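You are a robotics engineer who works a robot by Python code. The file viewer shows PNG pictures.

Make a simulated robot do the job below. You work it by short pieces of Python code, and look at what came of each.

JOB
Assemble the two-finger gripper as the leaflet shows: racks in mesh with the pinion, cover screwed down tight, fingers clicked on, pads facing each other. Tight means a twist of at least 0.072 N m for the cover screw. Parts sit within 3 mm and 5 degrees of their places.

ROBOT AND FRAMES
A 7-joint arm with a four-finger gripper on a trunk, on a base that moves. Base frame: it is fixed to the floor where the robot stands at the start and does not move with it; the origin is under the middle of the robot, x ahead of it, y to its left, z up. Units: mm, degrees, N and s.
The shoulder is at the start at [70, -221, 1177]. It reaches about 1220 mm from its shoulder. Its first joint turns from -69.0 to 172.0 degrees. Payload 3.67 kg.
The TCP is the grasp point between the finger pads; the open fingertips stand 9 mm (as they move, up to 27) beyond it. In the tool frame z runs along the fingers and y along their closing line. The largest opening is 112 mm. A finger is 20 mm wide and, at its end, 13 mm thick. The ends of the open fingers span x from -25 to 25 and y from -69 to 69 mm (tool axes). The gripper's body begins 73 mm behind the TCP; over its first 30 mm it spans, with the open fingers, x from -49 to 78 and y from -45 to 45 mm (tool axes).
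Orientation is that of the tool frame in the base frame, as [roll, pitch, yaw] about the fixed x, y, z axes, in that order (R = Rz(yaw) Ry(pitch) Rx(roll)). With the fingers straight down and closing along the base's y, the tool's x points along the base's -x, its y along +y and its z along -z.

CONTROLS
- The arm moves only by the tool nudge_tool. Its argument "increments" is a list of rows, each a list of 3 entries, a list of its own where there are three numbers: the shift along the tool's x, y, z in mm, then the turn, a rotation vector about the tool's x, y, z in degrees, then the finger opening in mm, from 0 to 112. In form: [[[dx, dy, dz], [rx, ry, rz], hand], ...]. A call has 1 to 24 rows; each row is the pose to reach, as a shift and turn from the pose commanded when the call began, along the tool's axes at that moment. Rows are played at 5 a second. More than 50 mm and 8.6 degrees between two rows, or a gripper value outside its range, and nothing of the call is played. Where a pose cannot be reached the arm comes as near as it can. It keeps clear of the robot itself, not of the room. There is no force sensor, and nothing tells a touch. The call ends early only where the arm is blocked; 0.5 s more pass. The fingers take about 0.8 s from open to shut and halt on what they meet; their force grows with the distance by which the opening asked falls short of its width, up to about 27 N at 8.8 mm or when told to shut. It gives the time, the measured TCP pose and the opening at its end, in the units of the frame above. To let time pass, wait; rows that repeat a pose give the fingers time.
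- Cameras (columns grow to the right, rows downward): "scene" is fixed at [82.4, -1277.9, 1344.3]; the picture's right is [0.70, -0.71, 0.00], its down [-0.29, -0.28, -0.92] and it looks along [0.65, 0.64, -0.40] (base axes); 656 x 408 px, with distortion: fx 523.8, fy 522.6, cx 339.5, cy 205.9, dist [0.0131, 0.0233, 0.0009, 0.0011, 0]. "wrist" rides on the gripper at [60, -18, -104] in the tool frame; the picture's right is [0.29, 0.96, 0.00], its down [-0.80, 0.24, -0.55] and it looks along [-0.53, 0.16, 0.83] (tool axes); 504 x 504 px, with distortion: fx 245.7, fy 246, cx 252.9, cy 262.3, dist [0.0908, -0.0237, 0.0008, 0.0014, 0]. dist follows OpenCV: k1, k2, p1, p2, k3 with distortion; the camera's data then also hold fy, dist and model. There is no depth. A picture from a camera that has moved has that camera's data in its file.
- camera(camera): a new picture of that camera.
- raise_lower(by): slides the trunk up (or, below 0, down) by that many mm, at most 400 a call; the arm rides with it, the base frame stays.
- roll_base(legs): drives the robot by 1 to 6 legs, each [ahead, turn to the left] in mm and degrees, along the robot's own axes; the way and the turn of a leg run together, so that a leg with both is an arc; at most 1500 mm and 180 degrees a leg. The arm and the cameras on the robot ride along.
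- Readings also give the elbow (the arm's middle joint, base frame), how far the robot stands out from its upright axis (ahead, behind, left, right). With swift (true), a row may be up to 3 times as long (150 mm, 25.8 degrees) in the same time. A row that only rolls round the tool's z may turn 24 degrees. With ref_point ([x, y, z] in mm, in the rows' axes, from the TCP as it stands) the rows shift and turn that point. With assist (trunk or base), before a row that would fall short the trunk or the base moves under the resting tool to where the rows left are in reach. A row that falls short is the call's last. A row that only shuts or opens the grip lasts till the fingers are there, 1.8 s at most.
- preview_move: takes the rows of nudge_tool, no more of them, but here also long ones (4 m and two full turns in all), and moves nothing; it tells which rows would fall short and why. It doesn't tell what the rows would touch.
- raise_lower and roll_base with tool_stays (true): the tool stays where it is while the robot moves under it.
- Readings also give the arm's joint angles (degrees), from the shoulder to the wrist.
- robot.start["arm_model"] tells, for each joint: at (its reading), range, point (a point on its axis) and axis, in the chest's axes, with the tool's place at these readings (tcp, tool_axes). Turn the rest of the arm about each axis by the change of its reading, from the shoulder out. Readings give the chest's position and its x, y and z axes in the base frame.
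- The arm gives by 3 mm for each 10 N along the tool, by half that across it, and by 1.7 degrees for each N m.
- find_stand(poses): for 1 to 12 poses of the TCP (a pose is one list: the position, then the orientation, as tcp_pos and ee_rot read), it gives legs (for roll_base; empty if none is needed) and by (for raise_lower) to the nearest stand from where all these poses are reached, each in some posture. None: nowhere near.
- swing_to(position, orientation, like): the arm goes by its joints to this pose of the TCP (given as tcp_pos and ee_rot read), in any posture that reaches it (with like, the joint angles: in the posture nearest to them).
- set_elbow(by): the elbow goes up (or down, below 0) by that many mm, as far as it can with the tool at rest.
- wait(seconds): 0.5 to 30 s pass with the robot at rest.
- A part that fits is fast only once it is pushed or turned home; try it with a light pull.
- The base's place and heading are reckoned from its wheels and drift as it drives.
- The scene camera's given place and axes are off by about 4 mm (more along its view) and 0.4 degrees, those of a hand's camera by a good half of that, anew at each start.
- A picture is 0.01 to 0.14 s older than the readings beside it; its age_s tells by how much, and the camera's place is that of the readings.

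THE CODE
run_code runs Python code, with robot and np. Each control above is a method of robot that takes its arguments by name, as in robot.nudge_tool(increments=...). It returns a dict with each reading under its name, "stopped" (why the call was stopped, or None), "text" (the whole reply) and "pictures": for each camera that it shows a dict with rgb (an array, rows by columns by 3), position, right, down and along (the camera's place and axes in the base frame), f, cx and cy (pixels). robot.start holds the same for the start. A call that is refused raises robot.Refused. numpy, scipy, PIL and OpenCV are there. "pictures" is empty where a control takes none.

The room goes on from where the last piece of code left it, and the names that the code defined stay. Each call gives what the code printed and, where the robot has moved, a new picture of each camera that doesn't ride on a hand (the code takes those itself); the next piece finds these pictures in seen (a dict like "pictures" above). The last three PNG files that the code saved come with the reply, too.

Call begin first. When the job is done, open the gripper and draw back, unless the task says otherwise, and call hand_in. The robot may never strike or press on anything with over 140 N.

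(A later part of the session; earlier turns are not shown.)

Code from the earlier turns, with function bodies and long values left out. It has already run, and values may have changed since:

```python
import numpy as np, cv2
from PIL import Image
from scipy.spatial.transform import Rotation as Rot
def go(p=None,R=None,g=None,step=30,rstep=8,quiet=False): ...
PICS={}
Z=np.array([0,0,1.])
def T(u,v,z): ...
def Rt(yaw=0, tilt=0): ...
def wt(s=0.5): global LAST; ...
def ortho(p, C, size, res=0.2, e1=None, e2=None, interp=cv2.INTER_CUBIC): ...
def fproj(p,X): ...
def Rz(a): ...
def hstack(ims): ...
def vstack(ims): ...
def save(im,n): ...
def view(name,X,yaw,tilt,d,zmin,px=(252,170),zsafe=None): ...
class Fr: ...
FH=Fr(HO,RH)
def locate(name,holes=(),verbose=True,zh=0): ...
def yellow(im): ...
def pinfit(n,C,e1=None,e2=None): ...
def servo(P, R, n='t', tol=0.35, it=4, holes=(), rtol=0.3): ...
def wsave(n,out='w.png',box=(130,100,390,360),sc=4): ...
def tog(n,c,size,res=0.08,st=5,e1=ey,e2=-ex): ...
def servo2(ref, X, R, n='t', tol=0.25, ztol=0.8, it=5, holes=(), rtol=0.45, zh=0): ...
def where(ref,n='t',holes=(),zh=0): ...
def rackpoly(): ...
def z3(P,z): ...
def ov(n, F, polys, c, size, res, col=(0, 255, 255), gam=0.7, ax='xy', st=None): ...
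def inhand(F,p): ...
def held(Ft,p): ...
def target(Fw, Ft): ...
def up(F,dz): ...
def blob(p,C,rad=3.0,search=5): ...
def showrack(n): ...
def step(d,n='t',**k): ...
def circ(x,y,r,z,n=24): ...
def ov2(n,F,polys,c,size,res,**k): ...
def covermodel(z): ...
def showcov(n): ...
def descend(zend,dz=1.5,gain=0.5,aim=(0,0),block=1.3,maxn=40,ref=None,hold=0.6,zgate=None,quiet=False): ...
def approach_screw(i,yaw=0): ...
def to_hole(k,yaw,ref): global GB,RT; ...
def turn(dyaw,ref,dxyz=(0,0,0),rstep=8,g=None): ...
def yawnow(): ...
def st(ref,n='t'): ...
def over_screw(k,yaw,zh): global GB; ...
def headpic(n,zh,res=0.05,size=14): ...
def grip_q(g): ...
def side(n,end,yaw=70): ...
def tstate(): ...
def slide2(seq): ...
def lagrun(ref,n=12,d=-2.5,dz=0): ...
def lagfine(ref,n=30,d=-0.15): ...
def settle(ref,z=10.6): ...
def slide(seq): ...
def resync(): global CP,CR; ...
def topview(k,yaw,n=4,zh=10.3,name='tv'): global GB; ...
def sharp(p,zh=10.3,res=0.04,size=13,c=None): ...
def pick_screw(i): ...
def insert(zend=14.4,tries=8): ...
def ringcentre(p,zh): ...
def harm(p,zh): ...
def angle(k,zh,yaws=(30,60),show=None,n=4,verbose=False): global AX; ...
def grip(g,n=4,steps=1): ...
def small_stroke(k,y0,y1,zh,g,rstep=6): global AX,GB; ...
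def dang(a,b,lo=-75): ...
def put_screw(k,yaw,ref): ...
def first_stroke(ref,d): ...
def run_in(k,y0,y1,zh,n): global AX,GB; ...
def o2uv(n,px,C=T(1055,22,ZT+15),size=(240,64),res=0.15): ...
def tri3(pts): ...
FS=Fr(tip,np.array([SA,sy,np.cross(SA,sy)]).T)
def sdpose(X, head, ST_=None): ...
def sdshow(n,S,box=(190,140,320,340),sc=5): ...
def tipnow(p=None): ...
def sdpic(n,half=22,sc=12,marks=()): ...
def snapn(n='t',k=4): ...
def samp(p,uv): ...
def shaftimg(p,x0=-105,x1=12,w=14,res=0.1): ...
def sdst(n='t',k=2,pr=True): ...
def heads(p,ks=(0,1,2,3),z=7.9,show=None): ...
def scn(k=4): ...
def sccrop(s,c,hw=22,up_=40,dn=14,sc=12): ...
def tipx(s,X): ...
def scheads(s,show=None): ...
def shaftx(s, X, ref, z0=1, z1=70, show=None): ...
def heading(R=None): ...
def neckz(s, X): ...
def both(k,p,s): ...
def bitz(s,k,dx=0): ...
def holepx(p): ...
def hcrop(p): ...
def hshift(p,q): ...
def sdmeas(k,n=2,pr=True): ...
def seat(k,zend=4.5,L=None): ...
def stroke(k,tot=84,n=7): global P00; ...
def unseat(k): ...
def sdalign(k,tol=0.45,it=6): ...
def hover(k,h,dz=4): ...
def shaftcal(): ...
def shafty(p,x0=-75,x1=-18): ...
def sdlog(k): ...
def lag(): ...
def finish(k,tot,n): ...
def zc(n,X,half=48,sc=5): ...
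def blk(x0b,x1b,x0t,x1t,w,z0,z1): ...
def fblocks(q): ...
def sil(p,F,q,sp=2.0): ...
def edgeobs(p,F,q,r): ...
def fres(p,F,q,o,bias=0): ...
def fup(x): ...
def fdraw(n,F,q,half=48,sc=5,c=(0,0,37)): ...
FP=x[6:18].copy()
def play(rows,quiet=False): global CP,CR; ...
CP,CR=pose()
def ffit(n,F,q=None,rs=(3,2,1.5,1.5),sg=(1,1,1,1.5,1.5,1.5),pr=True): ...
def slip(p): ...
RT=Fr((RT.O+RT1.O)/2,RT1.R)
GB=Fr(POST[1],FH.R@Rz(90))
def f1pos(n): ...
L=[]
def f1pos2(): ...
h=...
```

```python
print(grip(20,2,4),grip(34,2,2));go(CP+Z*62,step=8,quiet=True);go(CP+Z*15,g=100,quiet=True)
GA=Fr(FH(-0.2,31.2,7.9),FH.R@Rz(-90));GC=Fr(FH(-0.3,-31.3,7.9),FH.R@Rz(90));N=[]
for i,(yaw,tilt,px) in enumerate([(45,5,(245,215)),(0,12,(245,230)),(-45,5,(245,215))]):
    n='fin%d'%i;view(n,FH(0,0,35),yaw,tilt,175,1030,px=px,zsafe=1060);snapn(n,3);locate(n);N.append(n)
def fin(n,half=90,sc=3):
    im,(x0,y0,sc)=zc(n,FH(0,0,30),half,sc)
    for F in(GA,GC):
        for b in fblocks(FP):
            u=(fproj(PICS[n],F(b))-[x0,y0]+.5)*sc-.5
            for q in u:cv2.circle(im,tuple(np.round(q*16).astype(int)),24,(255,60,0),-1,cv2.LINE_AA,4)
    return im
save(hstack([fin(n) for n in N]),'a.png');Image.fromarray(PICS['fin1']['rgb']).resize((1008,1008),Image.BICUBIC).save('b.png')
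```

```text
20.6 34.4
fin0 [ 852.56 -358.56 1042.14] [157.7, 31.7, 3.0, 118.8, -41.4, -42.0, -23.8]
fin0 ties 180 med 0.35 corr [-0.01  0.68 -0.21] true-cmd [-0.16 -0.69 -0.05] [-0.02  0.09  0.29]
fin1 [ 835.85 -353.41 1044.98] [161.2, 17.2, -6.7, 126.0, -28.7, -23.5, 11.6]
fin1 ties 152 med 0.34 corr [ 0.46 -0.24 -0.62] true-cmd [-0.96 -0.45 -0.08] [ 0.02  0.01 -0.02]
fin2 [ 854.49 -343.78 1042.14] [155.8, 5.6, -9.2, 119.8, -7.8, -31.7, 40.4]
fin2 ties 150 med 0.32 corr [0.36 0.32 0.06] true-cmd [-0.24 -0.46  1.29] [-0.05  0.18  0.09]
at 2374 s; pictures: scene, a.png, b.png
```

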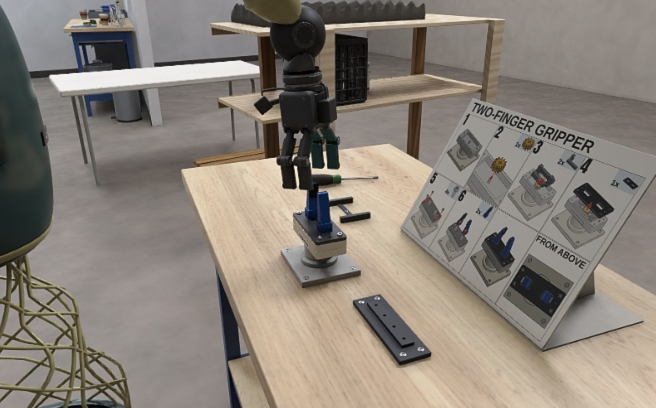

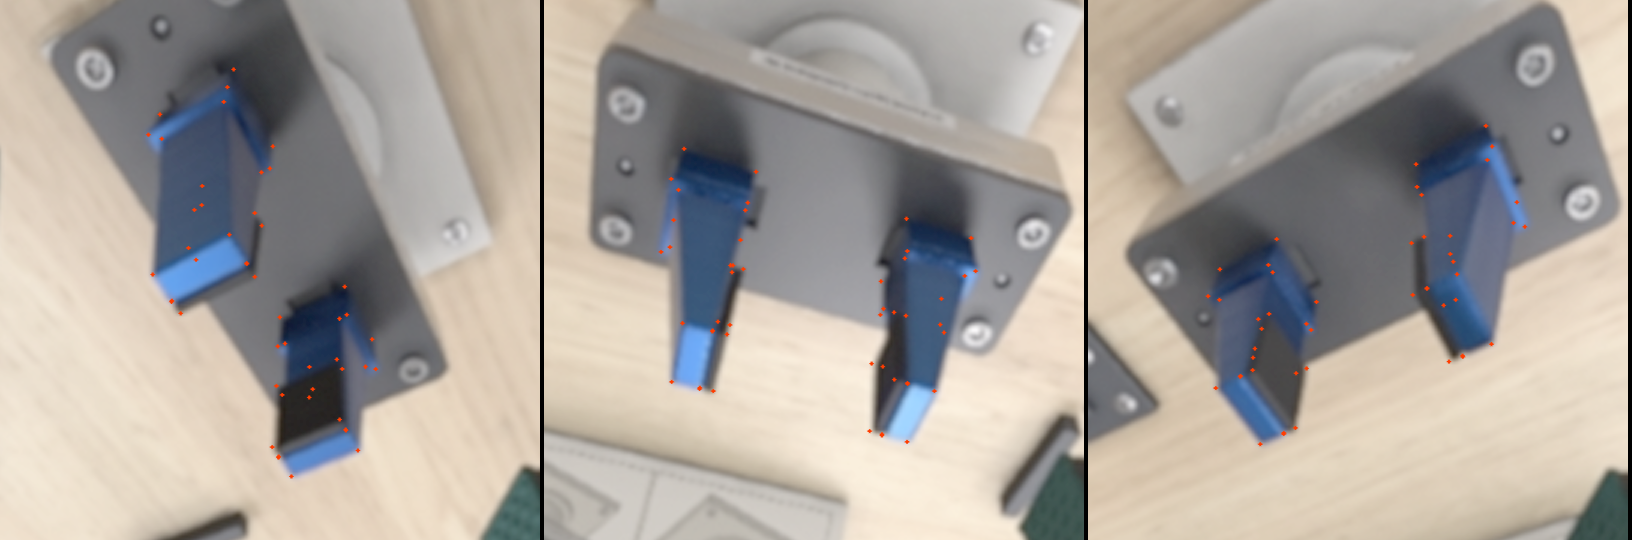

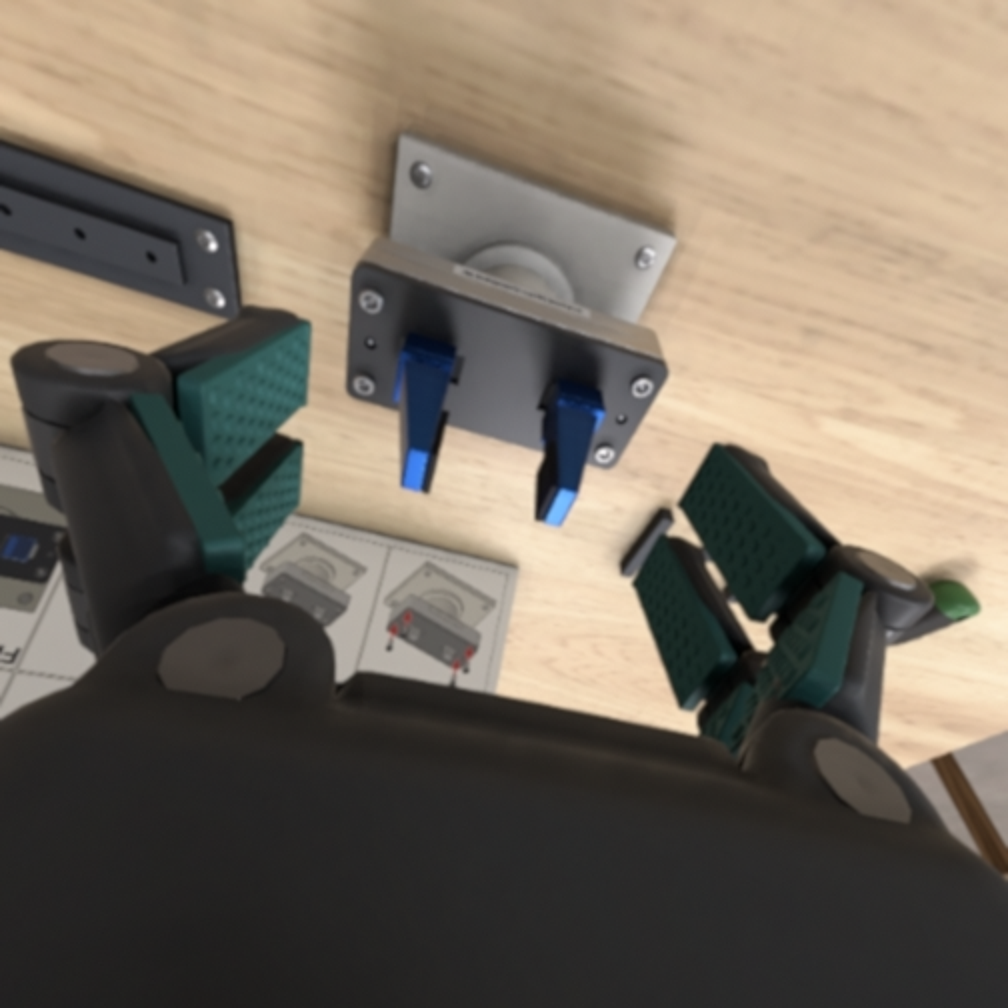

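```python
go(CP+Z*70,step=20,quiet=True);go(T(900,-120,1130),Rt(0,0),g=112,step=25,quiet=True);p=snapn('end0',2)
im=cv2.resize(p['rgb'],None,fx=2,fy=2,interpolation=cv2.INTER_CUBIC)
for x_ in(0,-100,-200):
    cv2.drawMarker(im,tuple(np.round(fproj(p,FS(np.array([x_,0,0.])))[0]*2+.5).astype(int)),(255,0,0),cv2.MARKER_CROSS,14)
save(im[:720],'b.png')
go(T(760,-200,1190),Rt(0,0),step=25);wt(2)
s=scn(4);s0=robot.start['pictures']['scene']['rgb']
save(vstack([cv2.resize(q[120:380,170:656],None,fx=2,fy=2,interpolation=cv2.INTER_CUBIC) for q in(s0,s['rgb'])]),'a.png')
```

```text
tcp [ 622.3 -481.5 1190. ] err [ 0.86 -0.44  0.  ] rot err [ 0.18 -0.08 -0.1 ] gap 111.9 q [169.6, 26.7, 21.3, 125.6, -33.7, -58.6, 37.5]
at 2383 s; pictures: scene, b.png, a.png
```

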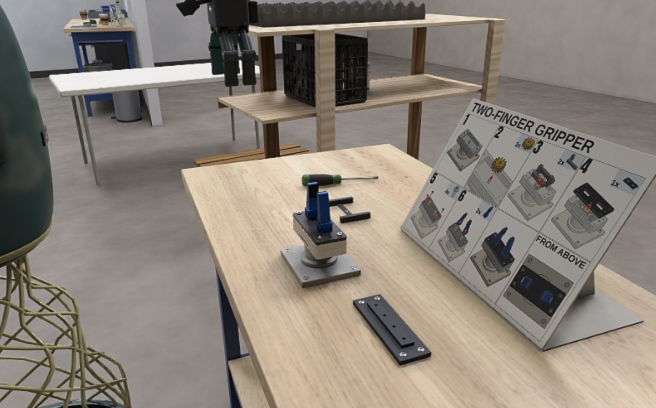

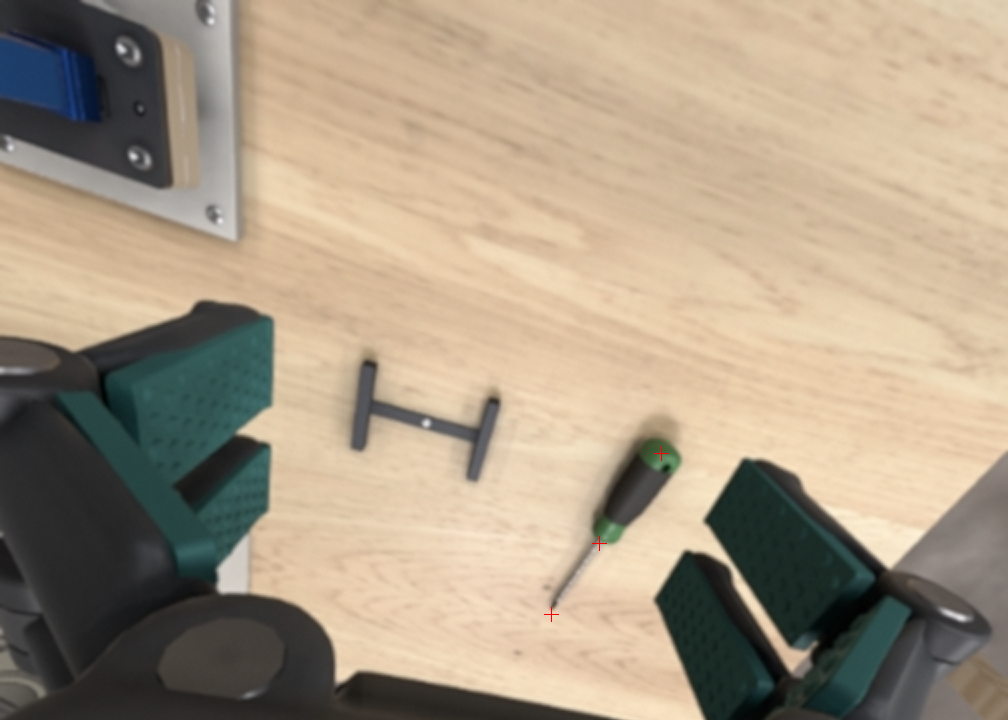

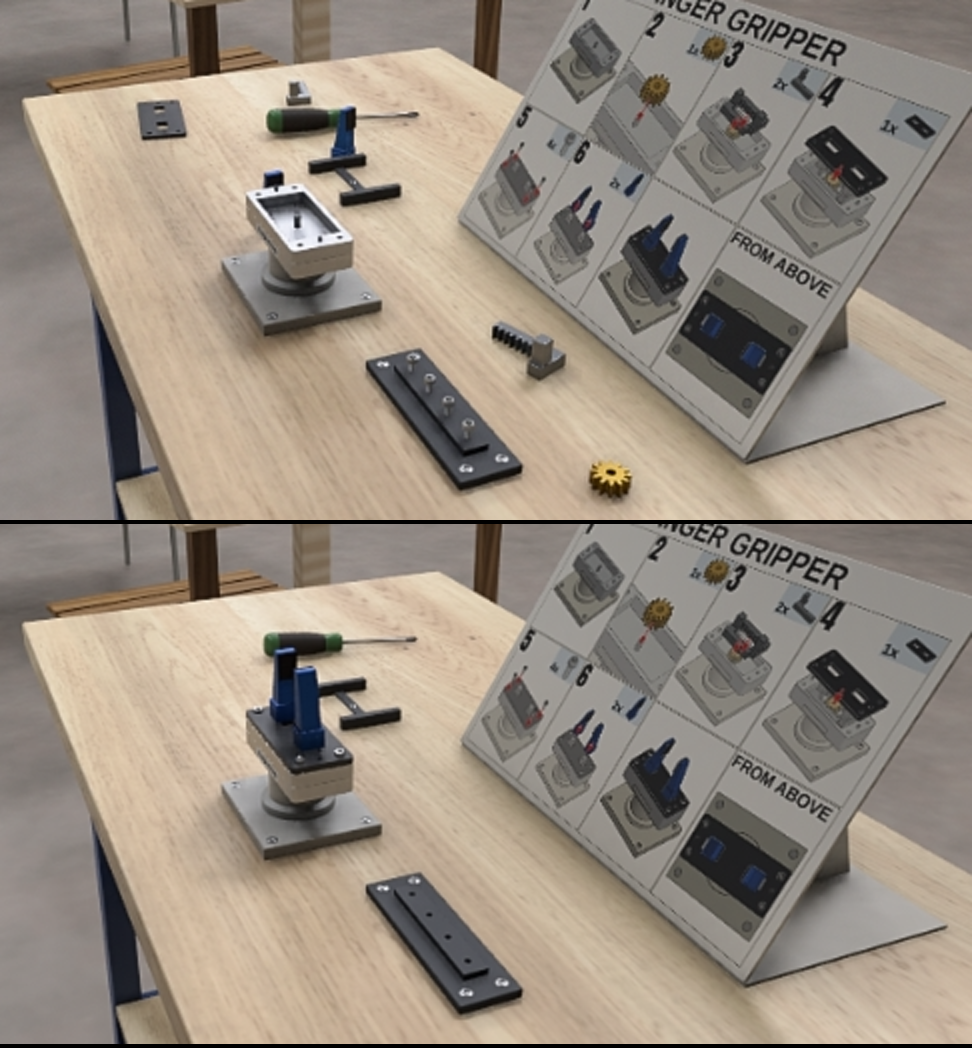

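Request:
hand_in()

```text
Handed in.
```

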